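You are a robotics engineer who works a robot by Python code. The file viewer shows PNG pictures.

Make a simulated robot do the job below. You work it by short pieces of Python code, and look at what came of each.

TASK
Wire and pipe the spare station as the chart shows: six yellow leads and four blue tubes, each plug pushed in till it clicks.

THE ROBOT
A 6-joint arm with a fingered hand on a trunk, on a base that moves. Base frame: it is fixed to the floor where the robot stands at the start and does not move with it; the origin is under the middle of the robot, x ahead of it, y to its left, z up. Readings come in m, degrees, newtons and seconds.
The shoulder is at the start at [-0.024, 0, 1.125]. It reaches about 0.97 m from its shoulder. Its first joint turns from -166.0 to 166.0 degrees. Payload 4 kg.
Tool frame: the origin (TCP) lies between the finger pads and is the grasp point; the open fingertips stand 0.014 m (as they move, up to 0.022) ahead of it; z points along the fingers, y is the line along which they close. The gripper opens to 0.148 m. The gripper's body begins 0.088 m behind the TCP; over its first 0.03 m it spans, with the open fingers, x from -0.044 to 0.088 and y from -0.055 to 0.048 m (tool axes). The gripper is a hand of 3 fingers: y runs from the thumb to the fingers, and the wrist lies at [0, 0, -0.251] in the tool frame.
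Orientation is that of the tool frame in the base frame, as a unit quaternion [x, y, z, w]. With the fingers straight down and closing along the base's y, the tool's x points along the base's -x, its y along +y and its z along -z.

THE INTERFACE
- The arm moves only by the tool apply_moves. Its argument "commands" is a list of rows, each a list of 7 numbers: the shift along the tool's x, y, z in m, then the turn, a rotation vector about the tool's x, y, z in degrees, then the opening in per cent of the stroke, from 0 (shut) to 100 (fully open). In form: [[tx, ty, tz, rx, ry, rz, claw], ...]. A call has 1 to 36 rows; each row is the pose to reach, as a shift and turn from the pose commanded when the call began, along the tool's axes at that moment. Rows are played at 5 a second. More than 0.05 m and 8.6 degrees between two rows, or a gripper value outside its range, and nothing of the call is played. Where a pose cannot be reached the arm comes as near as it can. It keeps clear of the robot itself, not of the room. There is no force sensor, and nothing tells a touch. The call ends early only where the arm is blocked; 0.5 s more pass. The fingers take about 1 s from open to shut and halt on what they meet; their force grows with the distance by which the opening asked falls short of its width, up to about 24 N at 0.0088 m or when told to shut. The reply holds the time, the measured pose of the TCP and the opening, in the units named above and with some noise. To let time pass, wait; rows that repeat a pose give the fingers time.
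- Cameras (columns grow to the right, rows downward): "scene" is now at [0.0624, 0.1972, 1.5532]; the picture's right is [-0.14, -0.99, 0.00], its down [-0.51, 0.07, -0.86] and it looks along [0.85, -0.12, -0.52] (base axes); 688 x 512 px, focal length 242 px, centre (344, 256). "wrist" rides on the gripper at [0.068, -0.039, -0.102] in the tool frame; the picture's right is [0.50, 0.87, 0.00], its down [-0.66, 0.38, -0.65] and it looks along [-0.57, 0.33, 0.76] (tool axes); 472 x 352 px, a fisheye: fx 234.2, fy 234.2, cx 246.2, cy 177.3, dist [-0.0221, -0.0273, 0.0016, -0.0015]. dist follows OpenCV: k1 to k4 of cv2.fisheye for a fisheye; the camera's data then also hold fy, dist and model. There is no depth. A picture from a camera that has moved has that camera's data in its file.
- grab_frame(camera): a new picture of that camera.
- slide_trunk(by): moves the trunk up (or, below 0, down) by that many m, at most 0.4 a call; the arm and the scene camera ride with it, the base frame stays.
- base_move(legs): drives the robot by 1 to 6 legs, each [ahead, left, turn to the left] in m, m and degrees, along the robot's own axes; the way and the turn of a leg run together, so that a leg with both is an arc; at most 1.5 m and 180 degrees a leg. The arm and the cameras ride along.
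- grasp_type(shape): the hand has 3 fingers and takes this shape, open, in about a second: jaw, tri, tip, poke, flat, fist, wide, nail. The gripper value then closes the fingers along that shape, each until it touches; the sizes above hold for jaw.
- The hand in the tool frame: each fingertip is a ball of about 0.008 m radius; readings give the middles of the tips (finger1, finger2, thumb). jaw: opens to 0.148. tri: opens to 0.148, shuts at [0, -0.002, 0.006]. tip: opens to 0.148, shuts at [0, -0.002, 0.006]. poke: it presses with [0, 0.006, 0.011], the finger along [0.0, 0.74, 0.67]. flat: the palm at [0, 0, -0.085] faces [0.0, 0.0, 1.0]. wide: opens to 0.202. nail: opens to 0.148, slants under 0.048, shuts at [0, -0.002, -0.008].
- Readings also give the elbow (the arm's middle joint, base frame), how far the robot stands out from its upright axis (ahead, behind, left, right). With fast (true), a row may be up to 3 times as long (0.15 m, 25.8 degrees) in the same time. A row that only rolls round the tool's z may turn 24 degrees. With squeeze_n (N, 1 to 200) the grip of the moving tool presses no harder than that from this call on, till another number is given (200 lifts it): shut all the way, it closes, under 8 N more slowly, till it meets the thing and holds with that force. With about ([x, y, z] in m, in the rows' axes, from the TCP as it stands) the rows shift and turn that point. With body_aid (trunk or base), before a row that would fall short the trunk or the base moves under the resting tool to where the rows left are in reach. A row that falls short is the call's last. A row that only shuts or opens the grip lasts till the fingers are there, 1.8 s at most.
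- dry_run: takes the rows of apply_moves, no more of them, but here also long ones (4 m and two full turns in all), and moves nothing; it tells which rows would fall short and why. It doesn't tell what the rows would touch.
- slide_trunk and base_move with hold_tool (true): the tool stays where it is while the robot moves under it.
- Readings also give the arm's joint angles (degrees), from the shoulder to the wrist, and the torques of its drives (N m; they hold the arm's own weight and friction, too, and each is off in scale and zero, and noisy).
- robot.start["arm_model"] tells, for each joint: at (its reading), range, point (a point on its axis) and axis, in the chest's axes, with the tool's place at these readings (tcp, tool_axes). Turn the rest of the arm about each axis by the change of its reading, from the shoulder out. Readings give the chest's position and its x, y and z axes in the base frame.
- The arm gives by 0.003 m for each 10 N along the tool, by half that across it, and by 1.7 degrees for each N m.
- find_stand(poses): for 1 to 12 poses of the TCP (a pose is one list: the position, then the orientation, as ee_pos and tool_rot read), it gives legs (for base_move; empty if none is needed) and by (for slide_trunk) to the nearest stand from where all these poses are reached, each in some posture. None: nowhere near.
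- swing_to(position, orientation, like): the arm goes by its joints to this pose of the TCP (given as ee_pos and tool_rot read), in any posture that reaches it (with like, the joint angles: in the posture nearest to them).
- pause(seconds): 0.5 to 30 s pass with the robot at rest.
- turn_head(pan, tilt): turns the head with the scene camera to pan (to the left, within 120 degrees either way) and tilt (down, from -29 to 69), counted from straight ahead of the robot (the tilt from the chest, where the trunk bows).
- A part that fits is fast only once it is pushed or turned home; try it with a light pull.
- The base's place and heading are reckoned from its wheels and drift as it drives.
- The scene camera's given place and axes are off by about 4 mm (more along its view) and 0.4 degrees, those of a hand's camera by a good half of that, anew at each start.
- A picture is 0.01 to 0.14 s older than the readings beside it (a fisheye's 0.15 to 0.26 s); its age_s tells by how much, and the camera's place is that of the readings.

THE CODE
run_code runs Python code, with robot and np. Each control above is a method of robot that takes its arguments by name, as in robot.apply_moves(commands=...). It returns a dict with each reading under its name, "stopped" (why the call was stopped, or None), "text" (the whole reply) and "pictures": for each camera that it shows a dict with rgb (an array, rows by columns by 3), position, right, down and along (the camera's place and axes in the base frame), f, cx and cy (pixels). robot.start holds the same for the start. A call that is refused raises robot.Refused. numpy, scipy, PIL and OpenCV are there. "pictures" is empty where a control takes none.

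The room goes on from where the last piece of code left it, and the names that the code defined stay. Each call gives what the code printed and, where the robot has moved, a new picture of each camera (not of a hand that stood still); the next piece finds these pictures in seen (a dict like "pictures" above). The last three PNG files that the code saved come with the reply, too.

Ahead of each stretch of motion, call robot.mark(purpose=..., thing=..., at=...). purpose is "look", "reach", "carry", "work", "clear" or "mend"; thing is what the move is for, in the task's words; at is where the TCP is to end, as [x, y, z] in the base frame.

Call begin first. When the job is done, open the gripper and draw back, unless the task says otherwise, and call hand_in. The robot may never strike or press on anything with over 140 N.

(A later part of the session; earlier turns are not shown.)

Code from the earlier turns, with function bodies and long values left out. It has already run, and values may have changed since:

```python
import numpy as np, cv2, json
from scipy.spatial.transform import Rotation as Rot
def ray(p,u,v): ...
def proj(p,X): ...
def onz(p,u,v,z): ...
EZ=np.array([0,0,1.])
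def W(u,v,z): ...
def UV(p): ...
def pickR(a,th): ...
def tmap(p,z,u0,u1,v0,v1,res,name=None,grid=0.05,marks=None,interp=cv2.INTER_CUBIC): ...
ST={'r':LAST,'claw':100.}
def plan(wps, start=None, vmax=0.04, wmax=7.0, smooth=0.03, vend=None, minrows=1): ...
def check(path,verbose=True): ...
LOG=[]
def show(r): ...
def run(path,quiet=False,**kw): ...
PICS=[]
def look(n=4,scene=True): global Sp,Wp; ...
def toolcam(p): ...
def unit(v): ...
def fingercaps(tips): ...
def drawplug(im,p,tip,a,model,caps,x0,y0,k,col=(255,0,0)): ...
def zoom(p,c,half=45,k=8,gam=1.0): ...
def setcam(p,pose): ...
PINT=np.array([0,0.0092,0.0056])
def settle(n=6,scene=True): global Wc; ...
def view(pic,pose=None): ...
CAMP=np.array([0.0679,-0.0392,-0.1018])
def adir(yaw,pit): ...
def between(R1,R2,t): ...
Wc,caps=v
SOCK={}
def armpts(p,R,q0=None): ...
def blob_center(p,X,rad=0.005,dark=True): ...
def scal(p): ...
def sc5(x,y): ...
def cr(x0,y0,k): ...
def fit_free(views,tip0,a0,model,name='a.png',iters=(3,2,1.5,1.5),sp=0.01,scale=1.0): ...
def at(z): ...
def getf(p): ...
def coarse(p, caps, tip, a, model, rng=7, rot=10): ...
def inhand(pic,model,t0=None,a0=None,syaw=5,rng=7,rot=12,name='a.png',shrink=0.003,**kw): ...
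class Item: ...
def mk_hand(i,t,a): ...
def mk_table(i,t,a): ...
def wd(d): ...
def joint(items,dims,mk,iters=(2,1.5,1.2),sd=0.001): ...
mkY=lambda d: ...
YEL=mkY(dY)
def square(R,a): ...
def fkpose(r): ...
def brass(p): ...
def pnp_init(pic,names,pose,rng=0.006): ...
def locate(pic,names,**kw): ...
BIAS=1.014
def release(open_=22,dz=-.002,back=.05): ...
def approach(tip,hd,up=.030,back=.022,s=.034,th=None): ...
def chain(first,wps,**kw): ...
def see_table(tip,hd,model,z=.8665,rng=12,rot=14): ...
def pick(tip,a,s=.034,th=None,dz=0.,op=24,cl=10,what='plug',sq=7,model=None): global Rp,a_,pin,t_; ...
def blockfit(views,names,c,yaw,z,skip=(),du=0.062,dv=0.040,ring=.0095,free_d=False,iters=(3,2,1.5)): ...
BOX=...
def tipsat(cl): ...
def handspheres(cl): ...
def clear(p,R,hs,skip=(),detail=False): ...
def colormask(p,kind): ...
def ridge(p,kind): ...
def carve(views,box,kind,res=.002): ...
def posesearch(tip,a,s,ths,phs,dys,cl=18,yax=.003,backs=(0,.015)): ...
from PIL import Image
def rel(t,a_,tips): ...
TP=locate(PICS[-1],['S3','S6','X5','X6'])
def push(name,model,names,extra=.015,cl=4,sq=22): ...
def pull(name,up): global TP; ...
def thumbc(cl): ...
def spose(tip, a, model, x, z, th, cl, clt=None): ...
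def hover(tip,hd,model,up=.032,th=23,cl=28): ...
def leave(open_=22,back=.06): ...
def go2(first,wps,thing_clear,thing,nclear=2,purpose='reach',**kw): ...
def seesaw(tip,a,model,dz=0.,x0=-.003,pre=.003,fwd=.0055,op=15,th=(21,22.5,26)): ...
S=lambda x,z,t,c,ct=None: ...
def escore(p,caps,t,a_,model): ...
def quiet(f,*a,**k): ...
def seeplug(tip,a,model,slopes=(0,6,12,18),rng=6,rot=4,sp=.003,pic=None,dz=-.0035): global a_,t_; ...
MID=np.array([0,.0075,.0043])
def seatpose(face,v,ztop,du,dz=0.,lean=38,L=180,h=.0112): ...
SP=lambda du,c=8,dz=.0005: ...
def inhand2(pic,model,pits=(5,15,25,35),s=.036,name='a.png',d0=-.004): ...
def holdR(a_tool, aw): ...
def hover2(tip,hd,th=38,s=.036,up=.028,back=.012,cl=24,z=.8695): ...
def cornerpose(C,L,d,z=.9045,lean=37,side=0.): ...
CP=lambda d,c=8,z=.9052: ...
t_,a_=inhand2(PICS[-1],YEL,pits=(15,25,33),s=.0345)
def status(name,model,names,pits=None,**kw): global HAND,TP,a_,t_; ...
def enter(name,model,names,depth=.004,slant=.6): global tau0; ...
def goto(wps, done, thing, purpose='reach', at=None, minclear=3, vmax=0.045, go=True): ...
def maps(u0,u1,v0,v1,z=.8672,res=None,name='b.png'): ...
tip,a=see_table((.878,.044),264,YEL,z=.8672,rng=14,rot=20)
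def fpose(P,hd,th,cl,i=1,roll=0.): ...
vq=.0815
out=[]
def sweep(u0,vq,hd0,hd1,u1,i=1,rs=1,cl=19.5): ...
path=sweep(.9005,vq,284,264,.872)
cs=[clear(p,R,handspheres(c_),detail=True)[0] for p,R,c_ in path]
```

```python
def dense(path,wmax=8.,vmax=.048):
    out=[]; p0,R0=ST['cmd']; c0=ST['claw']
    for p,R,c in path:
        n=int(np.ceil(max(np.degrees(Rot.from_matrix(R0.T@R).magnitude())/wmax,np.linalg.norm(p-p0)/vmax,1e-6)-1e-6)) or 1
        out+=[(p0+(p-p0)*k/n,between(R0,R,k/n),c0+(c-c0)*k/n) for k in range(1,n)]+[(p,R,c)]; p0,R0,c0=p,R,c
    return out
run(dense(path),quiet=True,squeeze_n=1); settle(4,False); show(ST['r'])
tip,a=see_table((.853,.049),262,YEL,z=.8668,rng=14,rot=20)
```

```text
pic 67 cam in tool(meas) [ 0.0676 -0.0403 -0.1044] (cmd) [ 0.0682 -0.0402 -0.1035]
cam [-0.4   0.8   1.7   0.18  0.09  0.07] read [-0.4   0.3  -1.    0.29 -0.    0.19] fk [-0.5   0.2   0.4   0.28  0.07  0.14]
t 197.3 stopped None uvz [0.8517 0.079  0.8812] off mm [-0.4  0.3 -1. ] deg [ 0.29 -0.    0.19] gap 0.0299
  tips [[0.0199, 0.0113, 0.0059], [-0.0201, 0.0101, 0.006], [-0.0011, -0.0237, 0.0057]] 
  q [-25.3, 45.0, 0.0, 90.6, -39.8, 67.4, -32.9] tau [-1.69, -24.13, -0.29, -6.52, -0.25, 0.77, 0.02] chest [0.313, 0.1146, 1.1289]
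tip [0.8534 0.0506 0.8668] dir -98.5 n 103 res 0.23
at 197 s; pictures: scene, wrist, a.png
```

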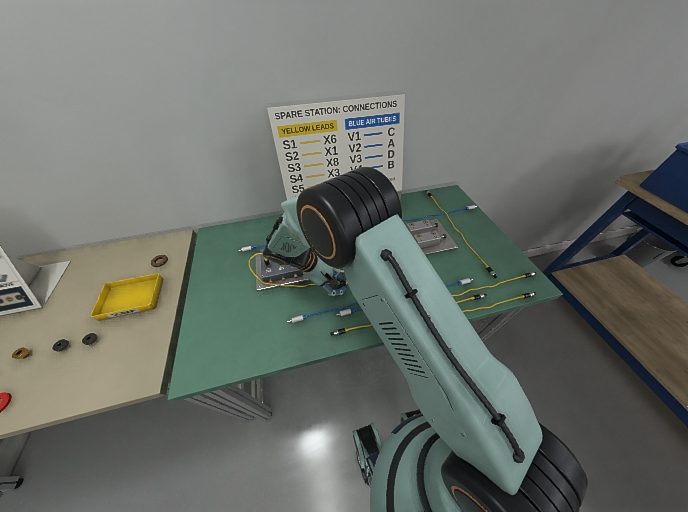

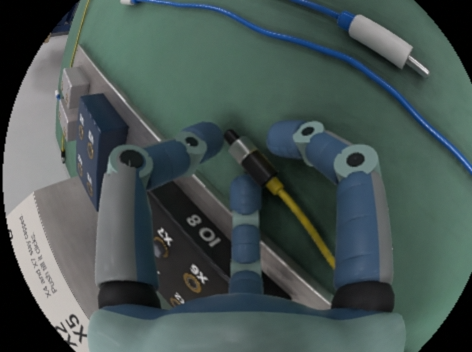

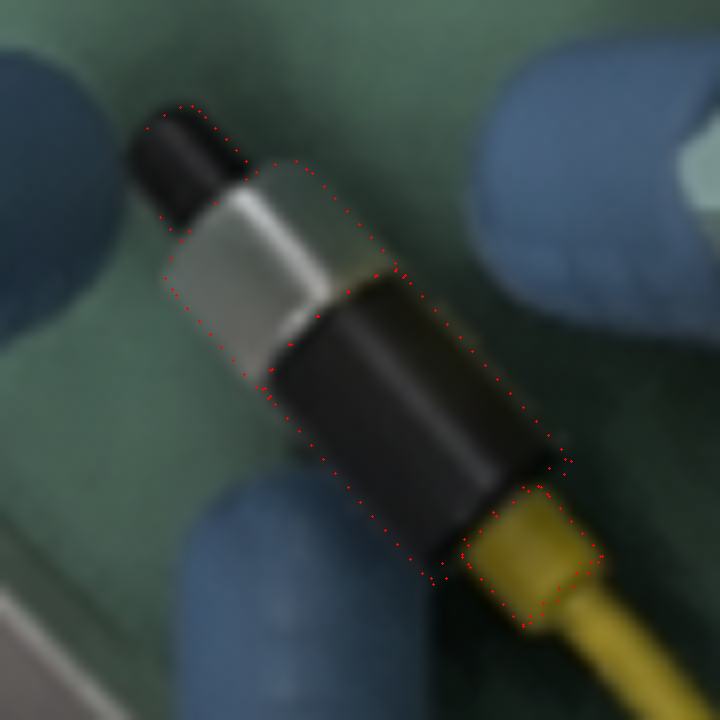

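```python
ims=[]
for i,nm,z,box in((62,['S4','S6','S3'],.9025,(.90,.98,.29,.35)),(65,['S4','S5','S6'],.9025,(.90,.98,.175,.235)),(40,['X1','X2','X5','X6','S3'],.8987,(.90,.98,.12,.18)),(39,['X1','X2','X5','X6','S3'],.8987,(.90,.98,-.035,.025)),(66,['X2','X3','X6','X5'],.8987,(.90,.98,-.035,.025))):
    tp=locate(PICS[i],nm); ims.append(tmap(setcam(PICS[i]['W'],tp),z,*box,.00017,None,grid=.01))
im=np.hstack(ims); Image.fromarray((255*(im/255.)**.6).astype(np.uint8)).save('a.png')
print({k:np.round(UV(SOCK[k]),4) for k in('S4','S6','X5','X8')})
```

```text
pnp: true-cmd mm [ 0.5  -0.33  0.12] deg [-0.01  0.06  0.16] dr -0.03 {'S4': (36, 0.08), 'S6': (5, 0.08), 'S3': (3, 0.07)}
pnp: true-cmd mm [ 0.29 -0.26 -0.95] deg [-0.1   0.26  0.4 ] dr 0.21 {'S4': (3, 0.02), 'S5': (19, 0.18), 'S6': (24, 0.33)}
pnp: true-cmd mm [-0.61 -2.16  2.52] deg [ 0.07 -0.02 -0.2 ] dr -0.15 {'X1': (25, 0.2), 'X2': (4, 0.13), 'X5': (36, 0.09), 'X6': (36, 0.1), 'S3': (36, 0.29)}
pnp: true-cmd mm [ 0.13 -1.73  0.66] deg [-0.09  0.28 -0.21] dr -0.16 {'X1': (36, 0.19), 'X2': (30, 0.13), 'X5': (36, 0.09), 'X6': (36, 0.16), 'S3': (36, 0.19)}
pnp: true-cmd mm [ 1.07 -2.58 -0.09] deg [0.07 0.04 0.03] dr -0.05 {'X2': (34, 0.17), 'X3': (9, 0.08), 'X6': (36, 0.19)}
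{'S4': array([0.9614, 0.3021, 0.9025]), 'S6': array([0.9608, 0.2221, 0.9025]), 'X5': array([0.96  , 0.1322, 0.8987]), 'X8': array([0.959 , 0.0122, 0.8987])}
at 197 s; pictures: a.png
```

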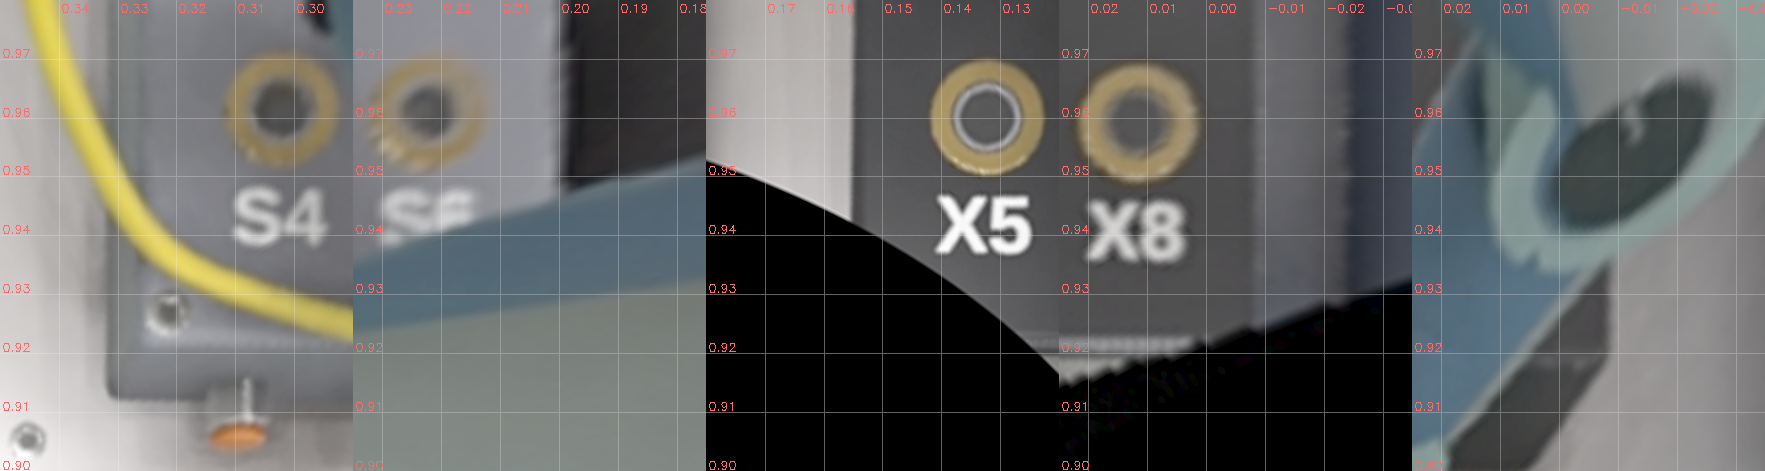

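```python
BOX['S']=(.9215,1.046,.1995,.3255,.85,.9025); BOX['X']=(.920,1.043,-.0095,.155,.85,.8987)
BOX['capX4']=(1.014,1.029,.005,.019,.85,.910); BOX['capX7']=(.952,.967,.045,.059,.85,.910); BOX['stubs']=(.908,.9215,.216,.308,.85,.891)
def pinch(tip,a,s=.037,th=42,op=19.5,cl=8,z=.8675,sq=5,pre=True):
    ah=unit(a*[1,1,0]); R=pickR(ah,th); pin=tip-ah*s; pin=np.array([pin[0],pin[1],0]); at=lambda h: pin+EZ*h-R@PINT
    path=(plan([(at(.886)-ah*.004,R,op+2),(at(.8745),R,op)],vmax=0.016,wmax=6,smooth=.008) if pre else [])+[(at(z+.003),R,op-2),(at(z),R,op-4)]
    return dense(path),(at(z),R,cl)
def tocorner(start,CN,L,z=.9055,via=(),lift=.022):
    pz,Rz,c=start; p1,Rs=cornerpose(CN,L,-.024,z); p2,_=cornerpose(CN,L,-.016,z)
    return chain([start],[(pz+EZ*lift,Rz,c)]+list(via)+[(p1+EZ*.012+wd(L)*.014,between(Rz,Rs,.85),c),(p1+EZ*.002,Rs,c),(p2+EZ*.001,Rs,c)],vmax=.035,wmax=8,smooth=.012)
def pathclear(path,lo=10,skip=()): return [clear(p,R,handspheres(max(c_,lo)),skip=skip,detail=True)[0] for p,R,c_ in path]
pa,cl_=pinch(tip,a,pre=False); CN=(.921,.2005); pb=tocorner(cl_,CN,225)
check(pa+pb); print(pathclear(pa+pb)); print([np.round(UV(p+R@(MID+adir(0,.85)*.038)),3) for p,R,c_ in pb[::2]])
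```

```text
rows 17 max err 0.0 end q [ -10.   30.  117.  106.   20. -137.] min [ -26.   26.   86.  -39.   15. -137.] max [-10.  48. 118. 106.  73. -31.] max step [ 2.  3.  5. 33.  7. 31.]
[(0.4, 'X', 'f1'), (-1.5, 'table', 'f0'), (-0.1, 'table', 'f0'), (4.9, 'X', 'f1'), (12.6, 'X', 'f1'), (14.8, 'X', 'f1'), (15.3, 'X', 'f1'), (14.8, 'X', 'f1'), (15.3, 'X', 'f1'), (16.5, 'X', 'f1'), (16.0, 'X', 'f1'), (15.0, 'X', 'f1'), (14.6, 'X', 'f1'), (15.7, 'X', 'f1'), (12.7, 'X', 'f1'), (12.1, 'X', 'f1'), (12.1, 'S', 'f1')]
[array([0.853, 0.049, 0.87 ]), array([0.854, 0.056, 0.89 ]), array([0.859, 0.077, 0.886]), array([0.865, 0.1  , 0.883]), array([0.873, 0.125, 0.88 ]), array([0.881, 0.15 , 0.88 ]), array([0.893, 0.171, 0.875]), array([0.904, 0.184, 0.869])]
at 197 s; pictures: none, as the robot has not moved
```

```python
Rs=cornerpose(CN,225,0)[1]
pb=tocorner(cl_,CN,225,via=[(W(.862,.13,.93),between(cl_[1],Rs,.5),8)])
run(pa,quiet=True,squeeze_n=1); run([cl_],quiet=True,squeeze_n=5); print(ST['r']['fingertips'],ST['r']['finger_gap'])
robot.mark(purpose="carry",thing="yellow plug for X3: to the S block's corner, to seat it in the fingers",at=[float(x) for x in pb[-1][0]])
run(pb[1:],quiet=True); settle(4,False); show(ST['r'])
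def atcorner(CN,L,model,ztop,names=None,box=.06):
    global t_,a_,TP
    t_,a_=inhand2(PICS[-1],model,pits=(42,50,58),s=.036,d0=.003); pc,Rc=ST['cmd']
    q=pc+Rc@(t_-a_*.036)-W(CN[0],CN[1],0); print('tip',np.round(UV(pc+Rc@t_),4),'s36: out %.1f side %.1f z %.4f'%(q@wd(L)*1000,q@wd(L+90)*1000,q[2]))
    if names:
        try: TP=locate(PICS[-1],names)
        except Exception as e: print(e)
    im=tmap(Wc,ztop,CN[0]-.04,CN[0]+.12,CN[1]-.07,CN[1]+.11,.00022,None,grid=.01,marks=[CN]+[UV(SOCK[k]) for k in SOCK]); Image.fromarray((255*(np.clip(im,0,255)/255.)**.7).astype(np.uint8)).save('b.png')
atcorner(CN,225,YEL,.9025,['S5','S6','S3','S1'])
```

```text
[[0.0141, 0.005, 0.0042], [-0.013, 0.0054, 0.0042], [0.0003, -0.0138, 0.0036]] 0.0209
pic 68 cam in tool(meas) [ 0.0684 -0.039  -0.1008] (cmd) [ 0.0683 -0.0386 -0.1028]
cam [-0.5   0.7   1.    0.19  0.11  0.16] read [-0.6  -0.4   1.7   0.09  0.11  0.1 ] fk [-0.7   0.8   1.8   0.13  0.01  0.13]
t 207.1 stopped None uvz [0.903  0.1827 0.9071] off mm [-0.6 -0.4  1.7] deg [0.09 0.11 0.1 ] gap 0.018
  tips [[0.0116, 0.0049, 0.0038], [-0.0117, 0.005, 0.0039], [0.0007, -0.0136, 0.0043]] 
  q [-10.2, 29.5, 0.0, 117.2, 105.6, 20.0, -136.6] tau [-2.38, -19.04, -0.01, -6.77, 0.14, 1.23, 0.08] chest [0.3129, 0.1145, 1.1294]
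[5.2, 6.23, 6.23]
in hand: tip [  2.8 -25.3  22.4] yaw,pitch [ 5.2 73.9] pinch s 34.3 side -0.4 delta 9.4 n 64 res 0.22
tip [0.8969 0.1803 0.8723] s36: out 9.7 side 0.5 z 0.9009
pnp: true-cmd mm [-1.44 -3.31  2.26] deg [0.12 0.09 0.16] dr 0.05 {'S5': (10, 0.18), 'S3': (22, 0.18)}
at 207 s; pictures: scene, wrist, a.png, b.png
```

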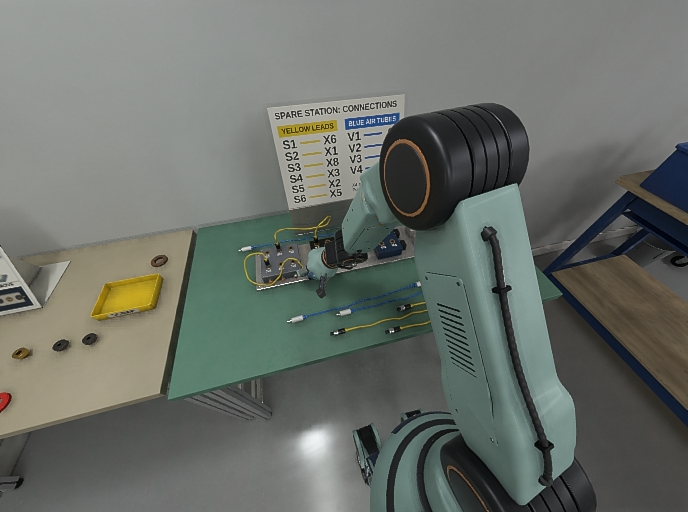

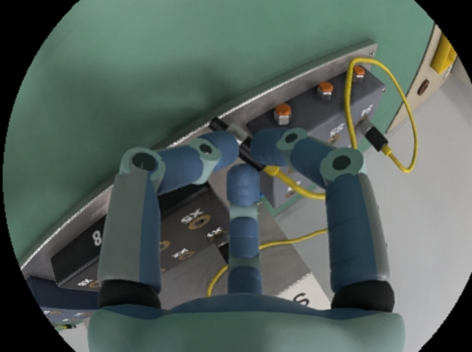

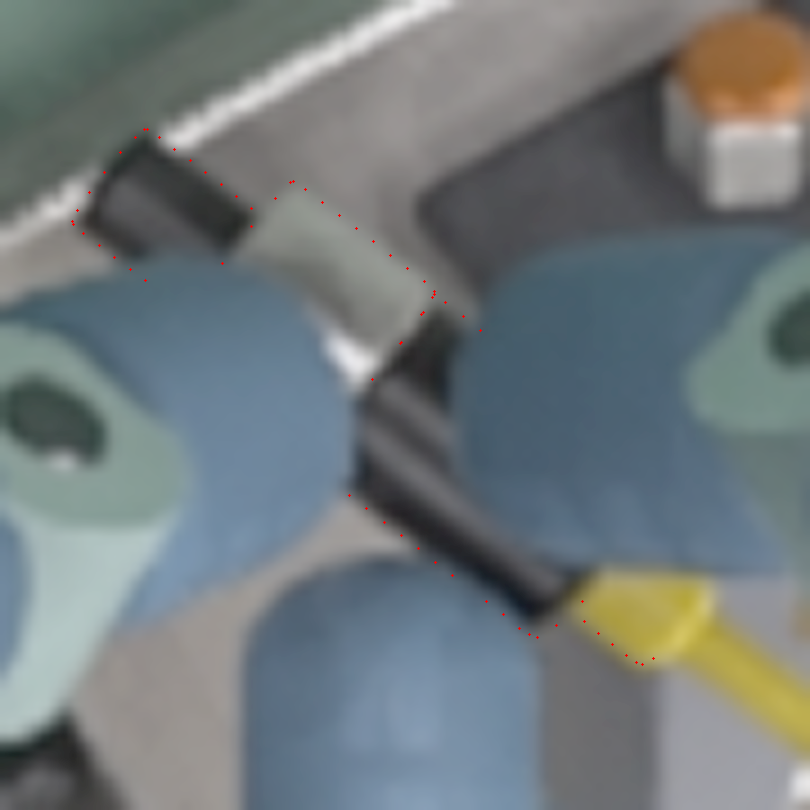

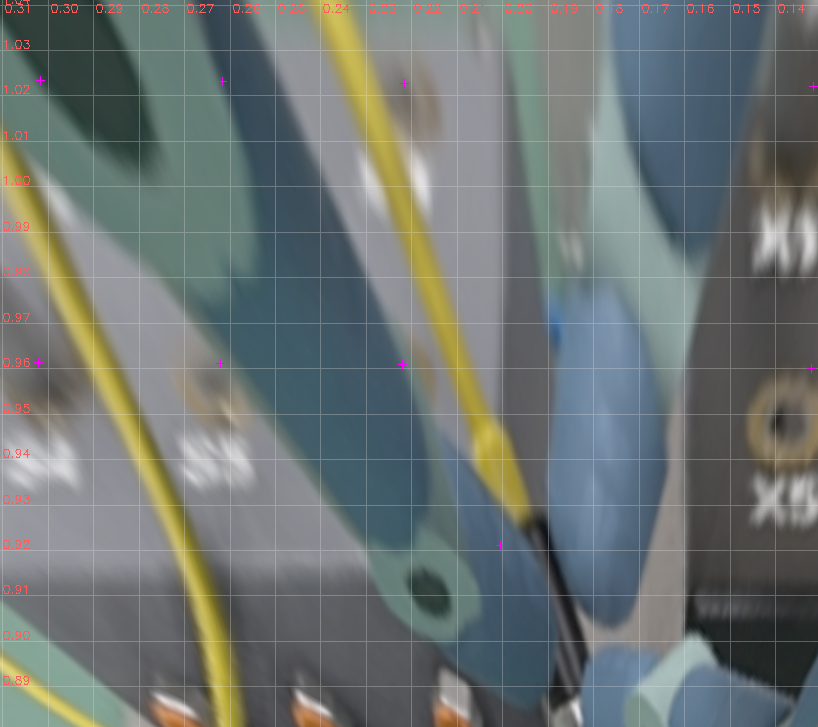

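```python
TP=locate(PICS[-1],['S5','S3','X5','X6','X2'])
Wt=setcam(Wp,TP); x0,y0,k=180,80,7
im=np.clip(Wp['rgb'],0,255)[y0:y0+130,x0:x0+150]; big=np.ascontiguousarray(cv2.resize((255*(im/255.)**.6).astype(np.uint8),None,fx=k,fy=k,interpolation=cv2.INTER_CUBIC))
def dot(P,col=(255,0,255)):
    q=proj(Wt,P); cv2.circle(big,(int((q[0]-x0+.5)*k),int((q[1]-y0+.5)*k)),2,col,-1)
for z in np.arange(.866,.9026,.003): dot(W(.9215,.1995,z))
for v_ in np.arange(.1995,.26,.005): dot(W(.9215,v_,.866)); dot(W(.9215,v_,.9025))
for u_ in np.arange(.9215,1.0,.005): dot(W(u_,.1995,.9025))
for v_ in np.arange(.15,.26,.005): dot(W(.901,v_,.866),(0,255,255))
Image.fromarray(big).save('a.png')
tb=CAMP+(t_-CAMP)*BIAS; tw=TP[0]+TP[1]@tb; aw=TP[1]@a_; ap=W(.9215,.1995,.9015)
s_e=(tw-ap)@aw; d=ap-(tw-aw*s_e); print('tip',UV(tw),'dir',UV(aw),'apex at s',s_e,'dist',np.linalg.norm(d),'side',d@wd(315))
print([np.round(UV(TP[0]+TP[1]@np.array(t)),4) for t in ST['r']['fingertips']]); print([round(r['time_s'],1) for _,_,r in LOG[-5:]])
```

```text
pnp: true-cmd mm [-0.56 -3.24  1.39] deg [ 0.6  -0.02  0.26] dr -0.17 {'S5': (10, 0.43), 'S3': (22, 0.22), 'X5': (35, 0.15), 'X2': (24, 0.15)}
tip [0.89788335 0.1776459  0.872357  ] dir [-0.48555471 -0.35240093 -0.80003138] apex at s 0.04248389626665504 dist 0.008932016153847665 side -0.00275371723770161
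[array([0.8992, 0.1924, 0.9069]), array([0.9158, 0.1761, 0.9067]), array([0.8967, 0.1746, 0.8951])]
[193.6, 196.8, 198.2, 203.3, 206.6]
at 207 s; pictures: a.png
```

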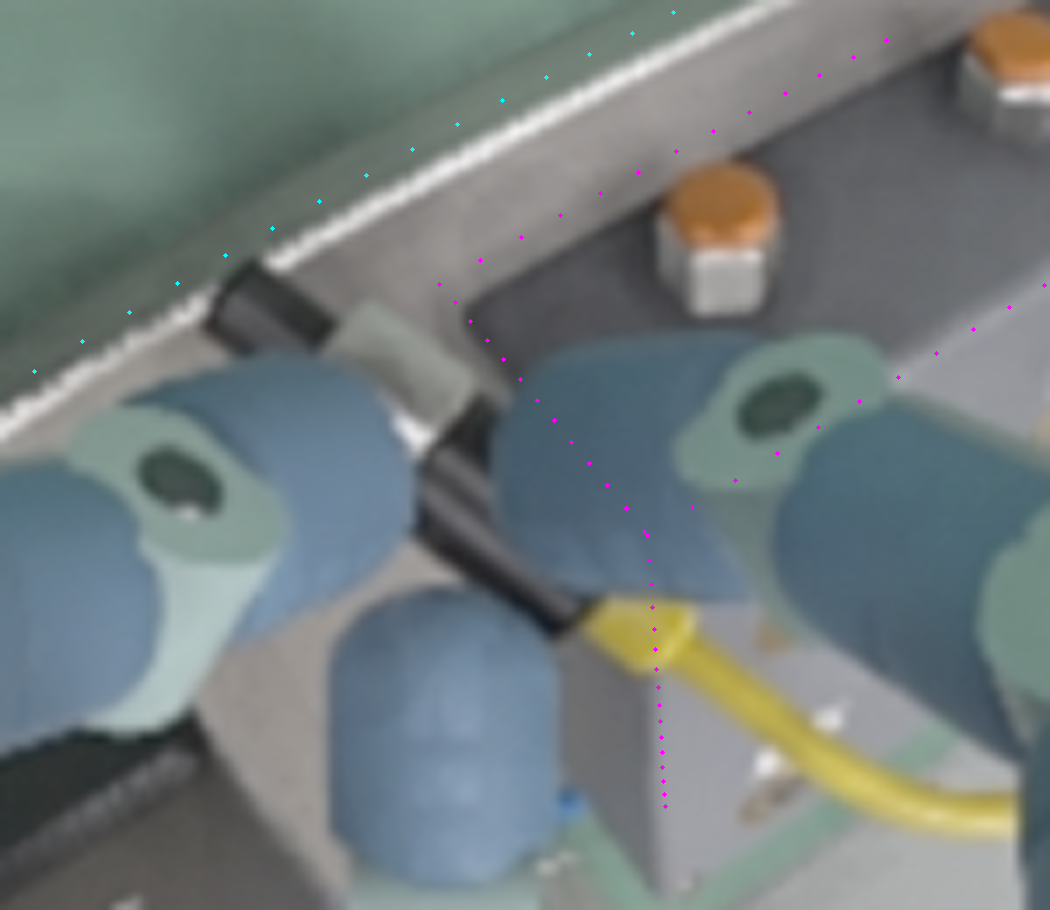

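```python
BOX['plate']=(.897,1.062,-.358,.348,.85,.872); ZP=.872
offc=TP[0]-ST['cmd'][0]; offc=W(-.0008,-.003,.0015)
def grasppose(tw,aw,s,delta,pit,cl,ph=0.):
    up=Rot.from_rotvec(aw*np.radians(ph)).apply(unit(EZ-(EZ@aw)*aw)); p_=np.radians(pit)
    z=aw*np.cos(p_)-up*np.sin(p_); y=-(aw*np.sin(p_)+up*np.cos(p_)); R=np.array([np.cross(y,z),y,z]).T
    t=np.array(tipsat(cl)); return (tw-aw*s+up*delta-R@((t[0]+t[1])/2),R,cl)
pc,Rc=ST['cmd']; tw=pc+Rc@t_; aw=Rc@a_
for ph in(0,-6,-12,6): 
    G=grasppose(tw,aw,.0365,-.005,42,16.5,ph); print(ph,np.degrees(Rot.from_matrix(Rc.T@G[1]).as_rotvec()).round(1),clear(G[0]+offc,G[1],handspheres(16.5),detail=True))
    rel(G[1].T@(tw-G[0]),G[1].T@aw,tipsat(16.5))
```

```text
0 [32.2 -3.1  8.2] [(3.9, 'stubs', 'f0'), (5.7, 'S', 'f0'), (12.7, 'X', 'f1'), (18.8, 'plate', 'f2')]
s 36.5 side -0.0 delta -5.0 yaw 0.0 pitch 42.0 tip dists [18.2 18.2 17.5] s of tips [36.5 36.5 16.2]
-6 [31.9  2.   5. ] [(5.5, 'stubs', 'f0'), (7.3, 'S', 'f0'), (13.4, 'X', 'f1'), (18.4, 'plate', 'f2')]
s 36.5 side 0.0 delta -5.0 yaw -0.0 pitch 42.0 tip dists [18.2 18.2 17.5] s of tips [36.5 36.5 16.2]
-12 [31.6  7.2  1.8] [(7.4, 'stubs', 'f0'), (8.8, 'S', 'f0'), (13.8, 'X', 'f1'), (18.0, 'plate', 'f2')]
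s 36.5 side 0.0 delta -5.0 yaw 0.0 pitch 42.0 tip dists [18.2 18.2 17.5] s of tips [36.5 36.5 16.2]
6 [32.4 -8.3 11.4] [(2.4, 'stubs', 'f0'), (4.1, 'S', 'f0'), (12.1, 'X', 'f1'), (19.0, 'plate', 'f2')]
s 36.5 side 0.0 delta -5.0 yaw 0.0 pitch 42.0 tip dists [18.2 18.2 17.5] s of tips [36.5 36.5 16.2]
at 207 s; pictures: none, as the robot has not moved
```

```python
path=[(pc,Rc,16.5)]+[grasppose(tw,aw,s,(17.5-30.3*np.cos(np.radians(p)))/1000,p,16.5,-5) for p,s in((69,.035),(62,.0355),(55,.036),(48,.0365),(42,.0365))]
path=dense(path); check(path); print([clear(p+offc,R,handspheres(c_),detail=True)[0] for p,R,c_ in path])
robot.mark(purpose="mend",thing="grip the leaning yellow plug for X3 anew",at=[float(x) for x in path[-1][0]])
run(path,quiet=True,squeeze_n=8); settle(4,False); show(ST['r'])
def seefree(tw,aw,model,rng=9,rot=16,sp=.004,tilts=(0,)):
    global t_,a_
    pic=PICS[-1]; pc,Rc=pic['cmd']; pt=toolcam(pic['W']); pt.pop('_f',None); tips=pic['r']['fingertips']; out=[]
    caps=[(A,B,rad-.003*(i%3==0)) for i,(A,B,rad) in enumerate(fingercaps(tips))]
    for tl in tilts:
        a2=Rot.from_rotvec(unit(np.cross(aw,EZ))*np.radians(tl)).apply(aw)
        t1,a1=coarse(pt,caps,Rc.T@(tw-pc),Rc.T@a2,model,rng,rot); t1,a1=quiet(fit_free,[(pt,caps)],t1,a1,model,name=None,sp=sp,iters=(2.5,2,1.5,1.5)); out.append((escore(pt,caps,t1,a1,model),t1,a1))
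    print([round(float(o[0]),2) for o in out]); _,t_,a_=max(out,key=lambda o:o[0])
    im,xa,ya=zoom(pt,proj(pt,t_-a_*.025),45,9,.7); drawplug(im,pt,t_,a_,model,caps,xa,ya,9); Image.fromarray(im).save('a.png')
    rel(t_,a_,tips); A=UV(Rc@a_); print('world tip',np.round(UV(pc+Rc@t_),4),'slope %.1f heading %.1f'%(np.degrees(np.arcsin(A[2])),np.degrees(np.arctan2(A[1],A[0]))%360))
    return pc+Rc@t_,Rc@a_
tw2,aw2=seefree(tw,aw,YEL,tilts=(-8,0,8,16))
```

```text
rows 6 max err 0.0 end q [-17.  37.  90.   4.  43. -26.] min [ -17.   29.   90.    4.   16. -137.] max [-10.  37. 117. 106.  43. -26.] max step [ 2.  3.  7. 40. 10. 41.]
[(9.9, 'plate', 'f2'), (8.8, 'X', 'f1'), (9.8, 'X', 'f1'), (10.3, 'stubs', 'f0'), (7.5, 'stubs', 'f0'), (5.2, 'stubs', 'f0')]
pic 69 cam in tool(meas) [ 0.0684 -0.0399 -0.1013] (cmd) [ 0.0689 -0.0395 -0.1018]
cam [-0.8   0.8   0.1   0.14 -0.05  0.02] read [ 0.1   0.5   0.7   0.08 -0.14 -0.12] fk [-1.    0.4   0.5   0.06 -0.09 -0.05]
t 209.9 stopped None uvz [0.9099 0.1897 0.9039] off mm [0.1 0.5 0.7] deg [ 0.08 -0.14 -0.12] gap 0.0236
  tips [[0.0176, 0.0106, 0.0062], [-0.0179, 0.0101, 0.0067], [0.0002, -0.0199, 0.0062]] 
  q [-17.5, 37.0, 0.0, 90.0, 3.6, 42.4, -25.6] tau [-1.43, -23.01, -0.04, -7.74, 0.13, -0.18, 0.02] chest [0.3129, 0.1147, 1.1294]
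[4.45, 4.22, 3.4, 3.18]
s 41.3 side -10.0 delta -4.0 yaw 3.1 pitch 46.7 tip dists [28.1  8.7 19.3] s of tips [40.7 41.9 19.5]
world tip [0.8985 0.1715 0.8688] slope -47.7 heading 212.4
at 210 s; pictures: scene, wrist, a.png
```

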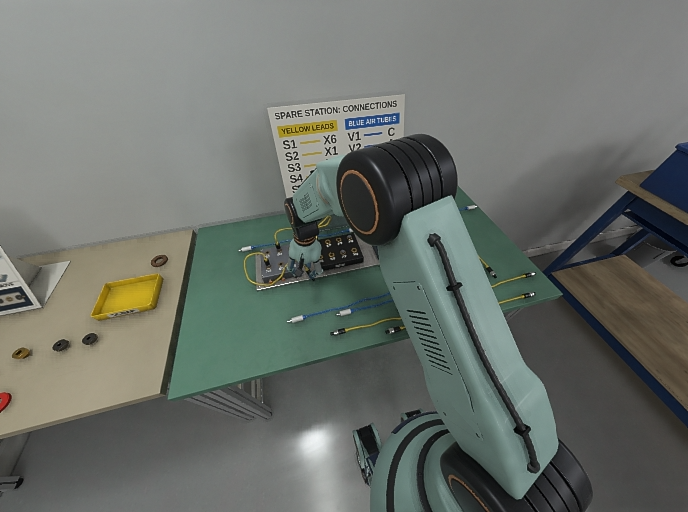

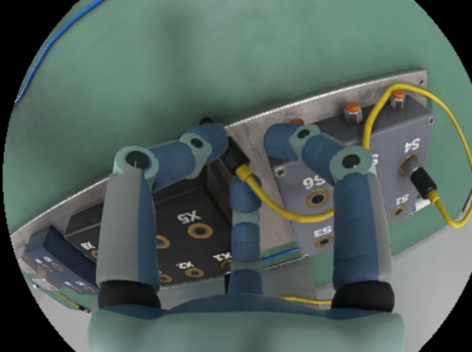

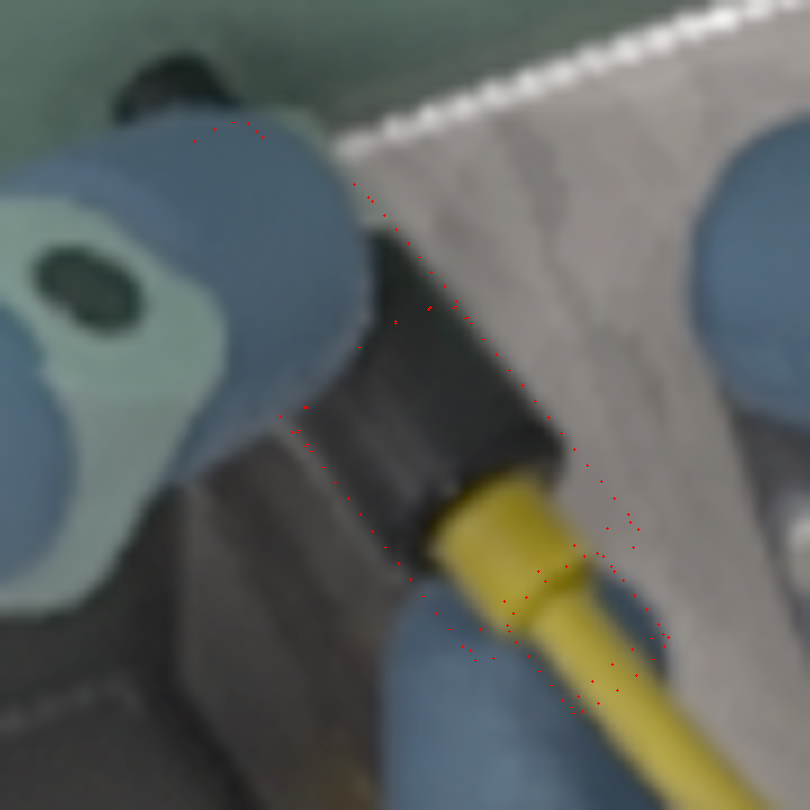

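```python
cen=proj(toolcam(Wp),t_-a_*.025); c2=cr(int(cen[0])-45,int(cen[1])-45,9)
pn=c2(170,95); pr=c2(522,550)
A=onz(Wc,*pn,.8655); o=Wc['position']; d=ray(Wc,*pr); ks=np.arange(.08,.2,.0002); L_=np.array([np.linalg.norm(o+d*k-A) for k in ks]); j=np.where(np.diff(np.sign(L_-.042))!=0)[0]
for jj in j: B=o+d*ks[jj]; print(UV(A),UV(B),UV(unit(A-B)))
B=o+d*ks[j[0]]; aw=unit(A-B); tw2,aw2=seefree(A+aw*.002,aw,YEL,rng=4,rot=6,tilts=(-6,0,6))
TP=locate(PICS[-1],['S5','S6','S3','X5','X6','X2'])
```

```text
Traceback (most recent call last):
  File "code148", line 5, in <module>
    B=o+d*ks[j[0]]; aw=unit(A-B); tw2,aw2=seefree(A+aw*.002,aw,YEL,rng=4,rot=6,tilts=(-6,0,6))
             ~^^^
IndexError: index 0 is out of bounds for axis 0 with size 0
at 210 s; pictures: none, as the robot has not moved
```

```python
print(pn,pr,UV(A),L_.min())
Image.fromarray(cv2.resize((255*(np.clip(Wp['rgb'],0,255)[95:215,170:300]/255.)**.6).astype(np.uint8),None,fx=8,fy=8,interpolation=cv2.INTER_CUBIC)).save('b.png')
def search(pn,pr,model,sn=.002,sr=.0445,zs=(.8645,),show_=True):
    # nose and sleeve picked in the wrist picture: try ranges, keep the best outline
    global t_,a_
    pic=PICS[-1]; pc,Rc=pic['cmd']; pt=toolcam(pic['W']); pt.pop('_f',None); tips=pic['r']['fingertips']; out=[]
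    caps=[(A,B,rad-.003*(i%3==0)) for i,(A,B,rad) in enumerate(fingercaps(tips))]; o=pt['position']; d1=ray(pt,*pn); d2=ray(pt,*pr)
    for k1 in np.arange(.125,.20,.005):
        A=o+d1*k1; b=d2@(A-o); disc=b*b-(k1*k1-(sr-sn)**2)
        if disc<0: continue
        for k2 in(b-np.sqrt(disc),b+np.sqrt(disc)):
            a0=unit(A-o-d2*k2)
            if (Rc@a0)[2]>.3: continue
            t1,a1=quiet(fit_free,[(pt,caps)],A+a0*sn,a0,model,name=None,sp=.004,iters=(2.5,2,1.5)); out.append((escore(pt,caps,t1,a1,model),t1,a1))
    out.sort(key=lambda o:-o[0])
    for sc_,t1,a1 in out[:4]: print(round(float(sc_),2),np.round(UV(pc+Rc@t1),4),np.round(UV(Rc@a1),2))
    _,t_,a_=out[0]; im,xa,ya=zoom(pt,proj(pt,t_-a_*.025),45,9,.7); drawplug(im,pt,t_,a_,model,caps,xa,ya,9); Image.fromarray(im).save('a.png')
    rel(t_,a_,tips); return pc+Rc@t_,Rc@a_
tw2,aw2=search((206.5,122.5),(244,172),YEL)
TP=locate(PICS[-1],['S5','S6','S3','X5','X6','X2'])
```

```text
(205.44444444444446, 121.11111111111111) (244.55555555555554, 171.66666666666666) [0.89366849 0.17028523 0.8655    ] 0.042170430760712696
5.8 [0.8936 0.1695 0.864 ] [-0.58 -0.34 -0.74]
5.8 [0.8935 0.1695 0.8642] [-0.58 -0.34 -0.74]
5.78 [0.8935 0.1695 0.8643] [-0.58 -0.34 -0.74]
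5.77 [0.8934 0.1696 0.8646] [-0.57 -0.34 -0.75]
s 48.2 side -10.2 delta -4.3 yaw 4.5 pitch 46.9 tip dists [28.3  8.7 18.8] s of tips [47.2 49.2 26.3]
pnp: true-cmd mm [ 1.12 -1.97  1.01] deg [ 0.13 -0.01 -0.02] dr -0.11 {'S6': (23, 0.1), 'S3': (16, 0.19), 'X5': (36, 0.18), 'X2': (36, 0.16)}
at 210 s; pictures: b.png, a.png
```

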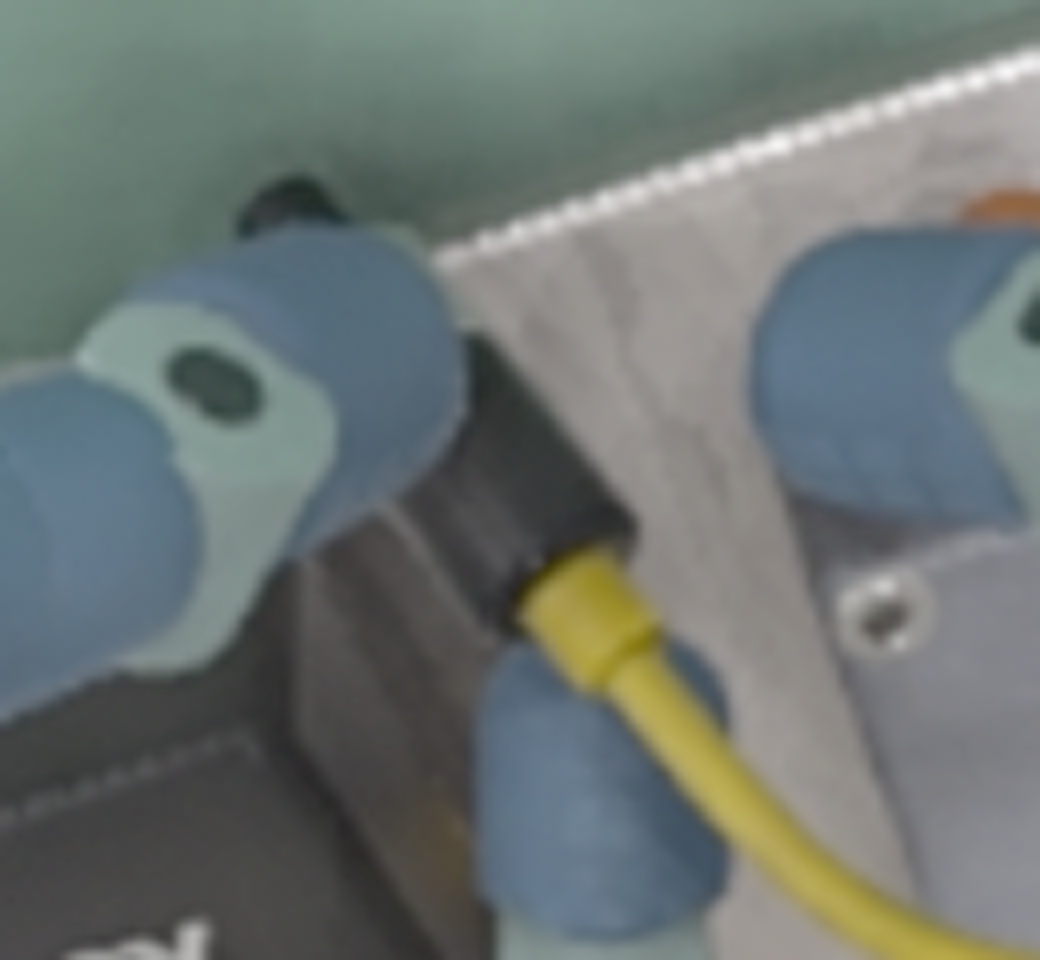

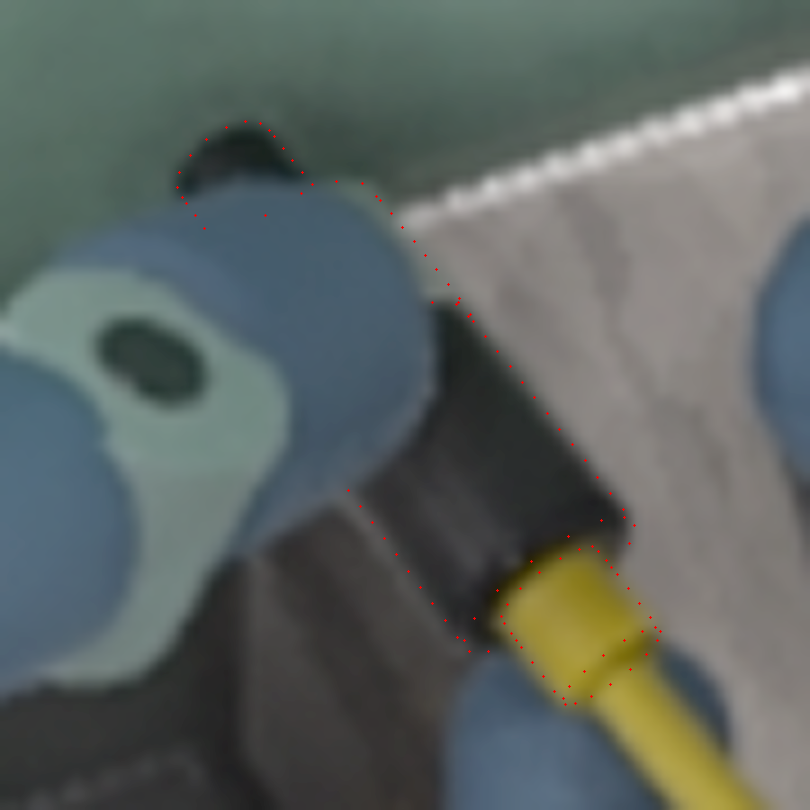

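```python
pc,Rc=ST['cmd']; offc=W(.0011,-.002,.001)
dl=np.array([-.0075,0,0])+a_*.005; pn_=pc+Rc@dl
print(clear(pn_+offc,Rc,handspheres(18),detail=True))
run([(pc+Rc@np.array([-.004,0,0]),Rc,18.5),(pn_,Rc,18.5)],quiet=True); settle(4,False); show(ST['r'])
tw3,aw3=seefree(tw2,aw2,YEL,rng=10,rot=12,tilts=(-8,0,8))
Image.fromarray(cv2.resize((255*(np.clip(Wp['rgb'],0,255)[95:215,170:300]/255.)**.6).astype(np.uint8),None,fx=8,fy=8,interpolation=cv2.INTER_CUBIC)).save('b.png')
tw4,aw4=fit_free([view(PICS[-2]),view(PICS[-1])],tw2,aw2,YEL,name='c.png',sp=.005)
```

```text
[(3.3, 'S', 'f0'), (5.2, 'X', 'f1'), (5.4, 'stubs', 'f0'), (13.5, 'plate', 'f2')]
pic 70 cam in tool(meas) [ 0.0692 -0.0387 -0.1014] (cmd) [ 0.0705 -0.0393 -0.1019]
cam [-1.6   2.    0.3   0.02 -0.11  0.02] read [-1.1   0.6   0.7   0.08 -0.14 -0.12] fk [-1.5   0.5   0.9   0.1  -0.12 -0.08]
t 211.3 stopped None uvz [0.9106 0.1823 0.8998] off mm [-1.1  0.6  0.7] deg [ 0.08 -0.14 -0.12] gap 0.0289
  tips [[0.02, 0.0109, 0.0059], [-0.0191, 0.0099, 0.0062], [0.0003, -0.0226, 0.0055]] 
  q [-16.7, 37.2, 0.0, 90.3, 3.9, 41.9, -26.6] tau [-1.25, -22.96, -0.08, -8.42, 0.02, -0.03, 0.04] chest [0.3129, 0.1148, 1.1294]
[5.4, 5.4, 5.4]
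s 44.0 side -5.2 delta -6.6 yaw 3.2 pitch 47.5 tip dists [25.6 15.8 16.4] s of tips [43.3 44.6 20.1]
world tip [0.8937 0.1659 0.8659] slope -47.0 heading 212.3
tip [0.8938 0.1693 0.8634] rear [0.9143 0.1809 0.8879] heading -150.5 slope -46.1 n 104 res 0.29
at 211 s; pictures: scene, wrist, a.png, b.png, c.png
```

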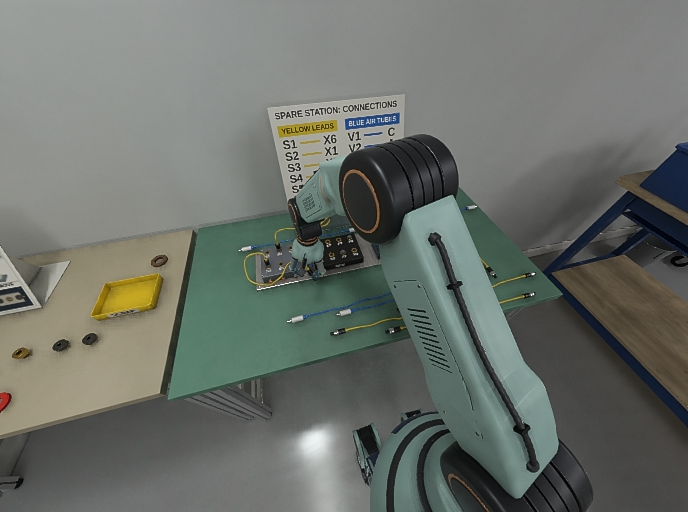

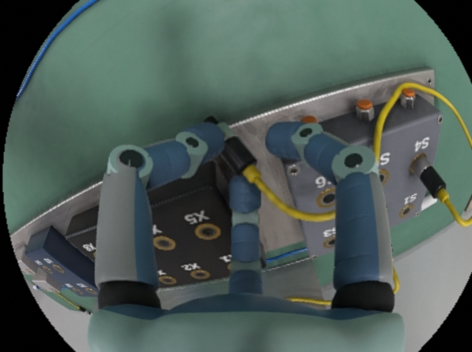

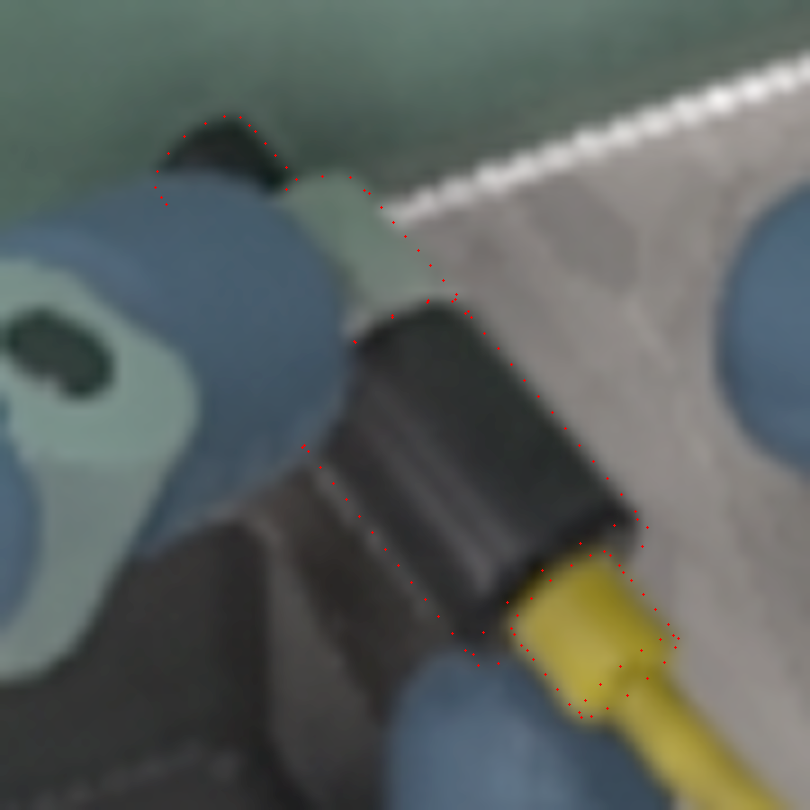

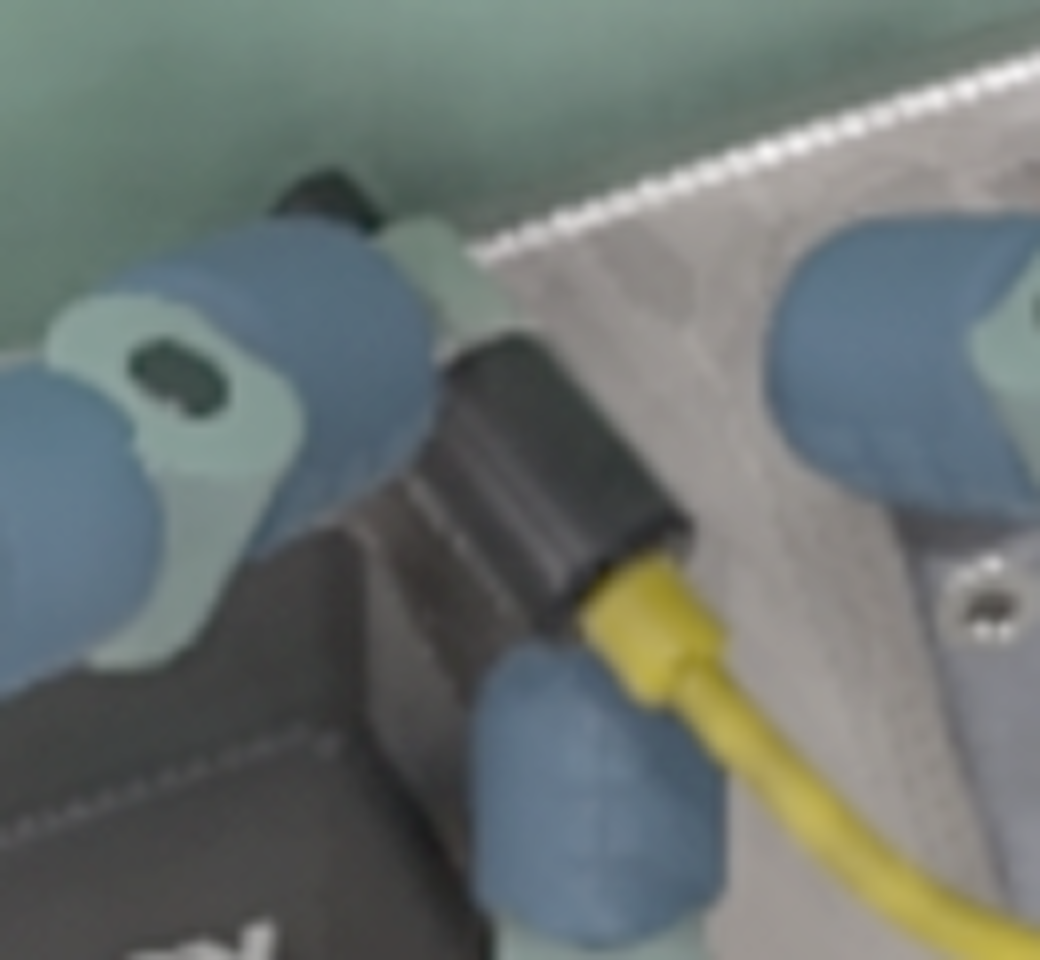

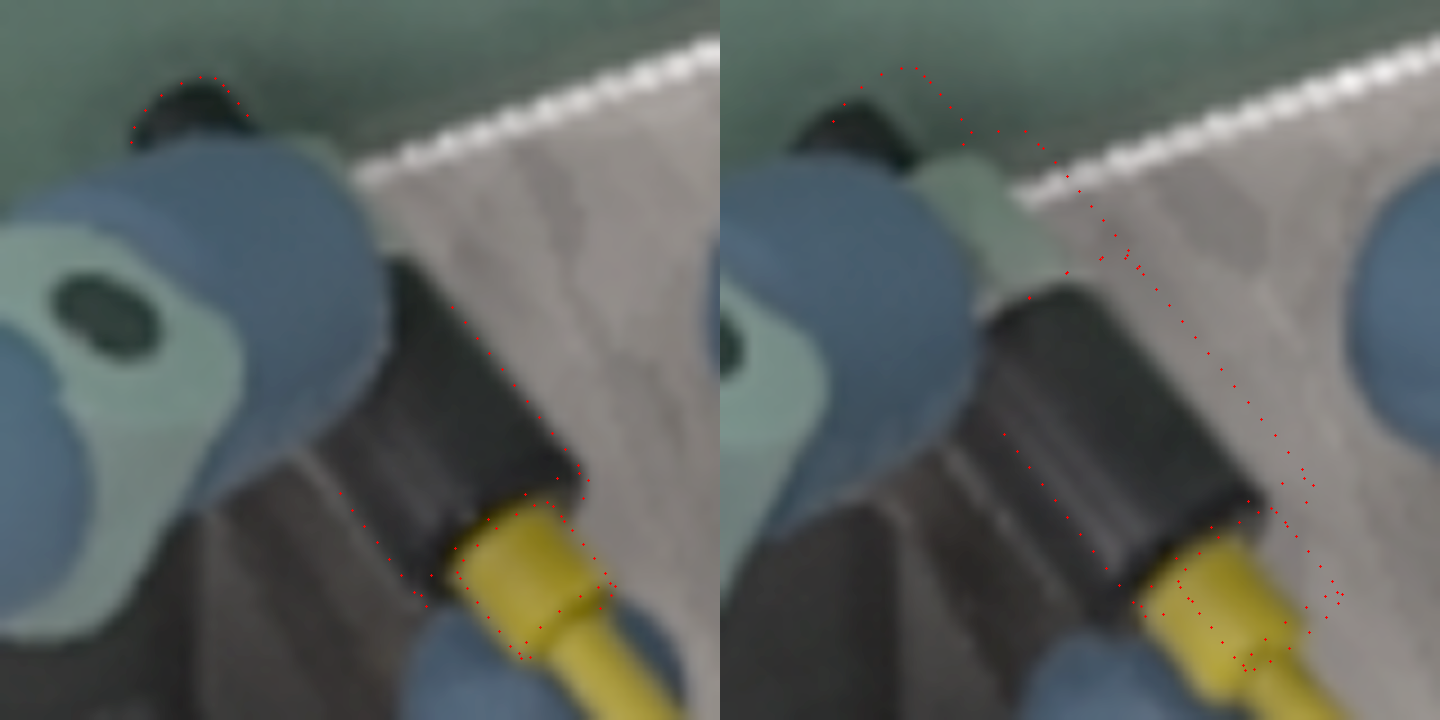

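```python
pc,Rc=ST['cmd']; nn=np.array([0,a_[2],-a_[1]]); dl=a_*.0072-nn*.0005; pn_=pc+Rc@dl
print(clear(pn_+offc,Rc,handspheres(18),detail=True))
run([(pc+Rc@dl*.6,Rc,18.5),(pn_,Rc,18.5),(pn_+Rc@np.array([-.001,0,0]),Rc,14),(pn_+Rc@np.array([-.002,0,0]),Rc,8)],quiet=True,squeeze_n=8); settle(4,False); show(ST['r'])
t_,a_=inhand2(PICS[-1],YEL,pits=(30,38,46),s=.036); rel(t_,a_,ST['r']['fingertips'])
```

```text
[(-0.1, 'X', 'f1'), (5.4, 'stubs', 'f0'), (7.8, 'S', 'f0'), (9.6, 'plate', 'f2')]
pic 71 cam in tool(meas) [ 0.0676 -0.0398 -0.1029] (cmd) [ 0.0698 -0.0394 -0.1042]
cam [-1.4   1.2   2.4   0.06 -0.   -0.02] read [-1.1   2.1   1.4   0.04  0.01  0.14] fk [-2.1   1.8   0.8  -0.04  0.01  0.09]
t 213.8 stopped None uvz [0.9075 0.1793 0.8955] off mm [-1.1  2.1  1.4] deg [0.04 0.01 0.14] gap 0.0238
  tips [[0.0133, 0.0067, 0.0024], [-0.0129, 0.0079, 0.0041], [-0.0004, -0.0176, 0.0038]] 
  q [-16.5, 37.3, 0.0, 91.2, 3.9, 41.1, -27.0] tau [-0.2, -22.94, 0.18, -8.87, -0.05, -0.77, 0.09] chest [0.3126, 0.1147, 1.1294]
[4.83, 5.03, 5.14]
in hand: tip [ -0.5 -20.3  24.8] yaw,pitch [ 0.7 47.9] pinch s 34.9 side -1.0 delta -2.5 n 88 res 0.25
s 34.9 side -1.0 delta -2.5 yaw 0.7 pitch 47.9 tip dists [14.3 12.4 13.8] s of tips [34.9 34.9 16.1]
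at 214 s; pictures: scene, wrist, a.png
```

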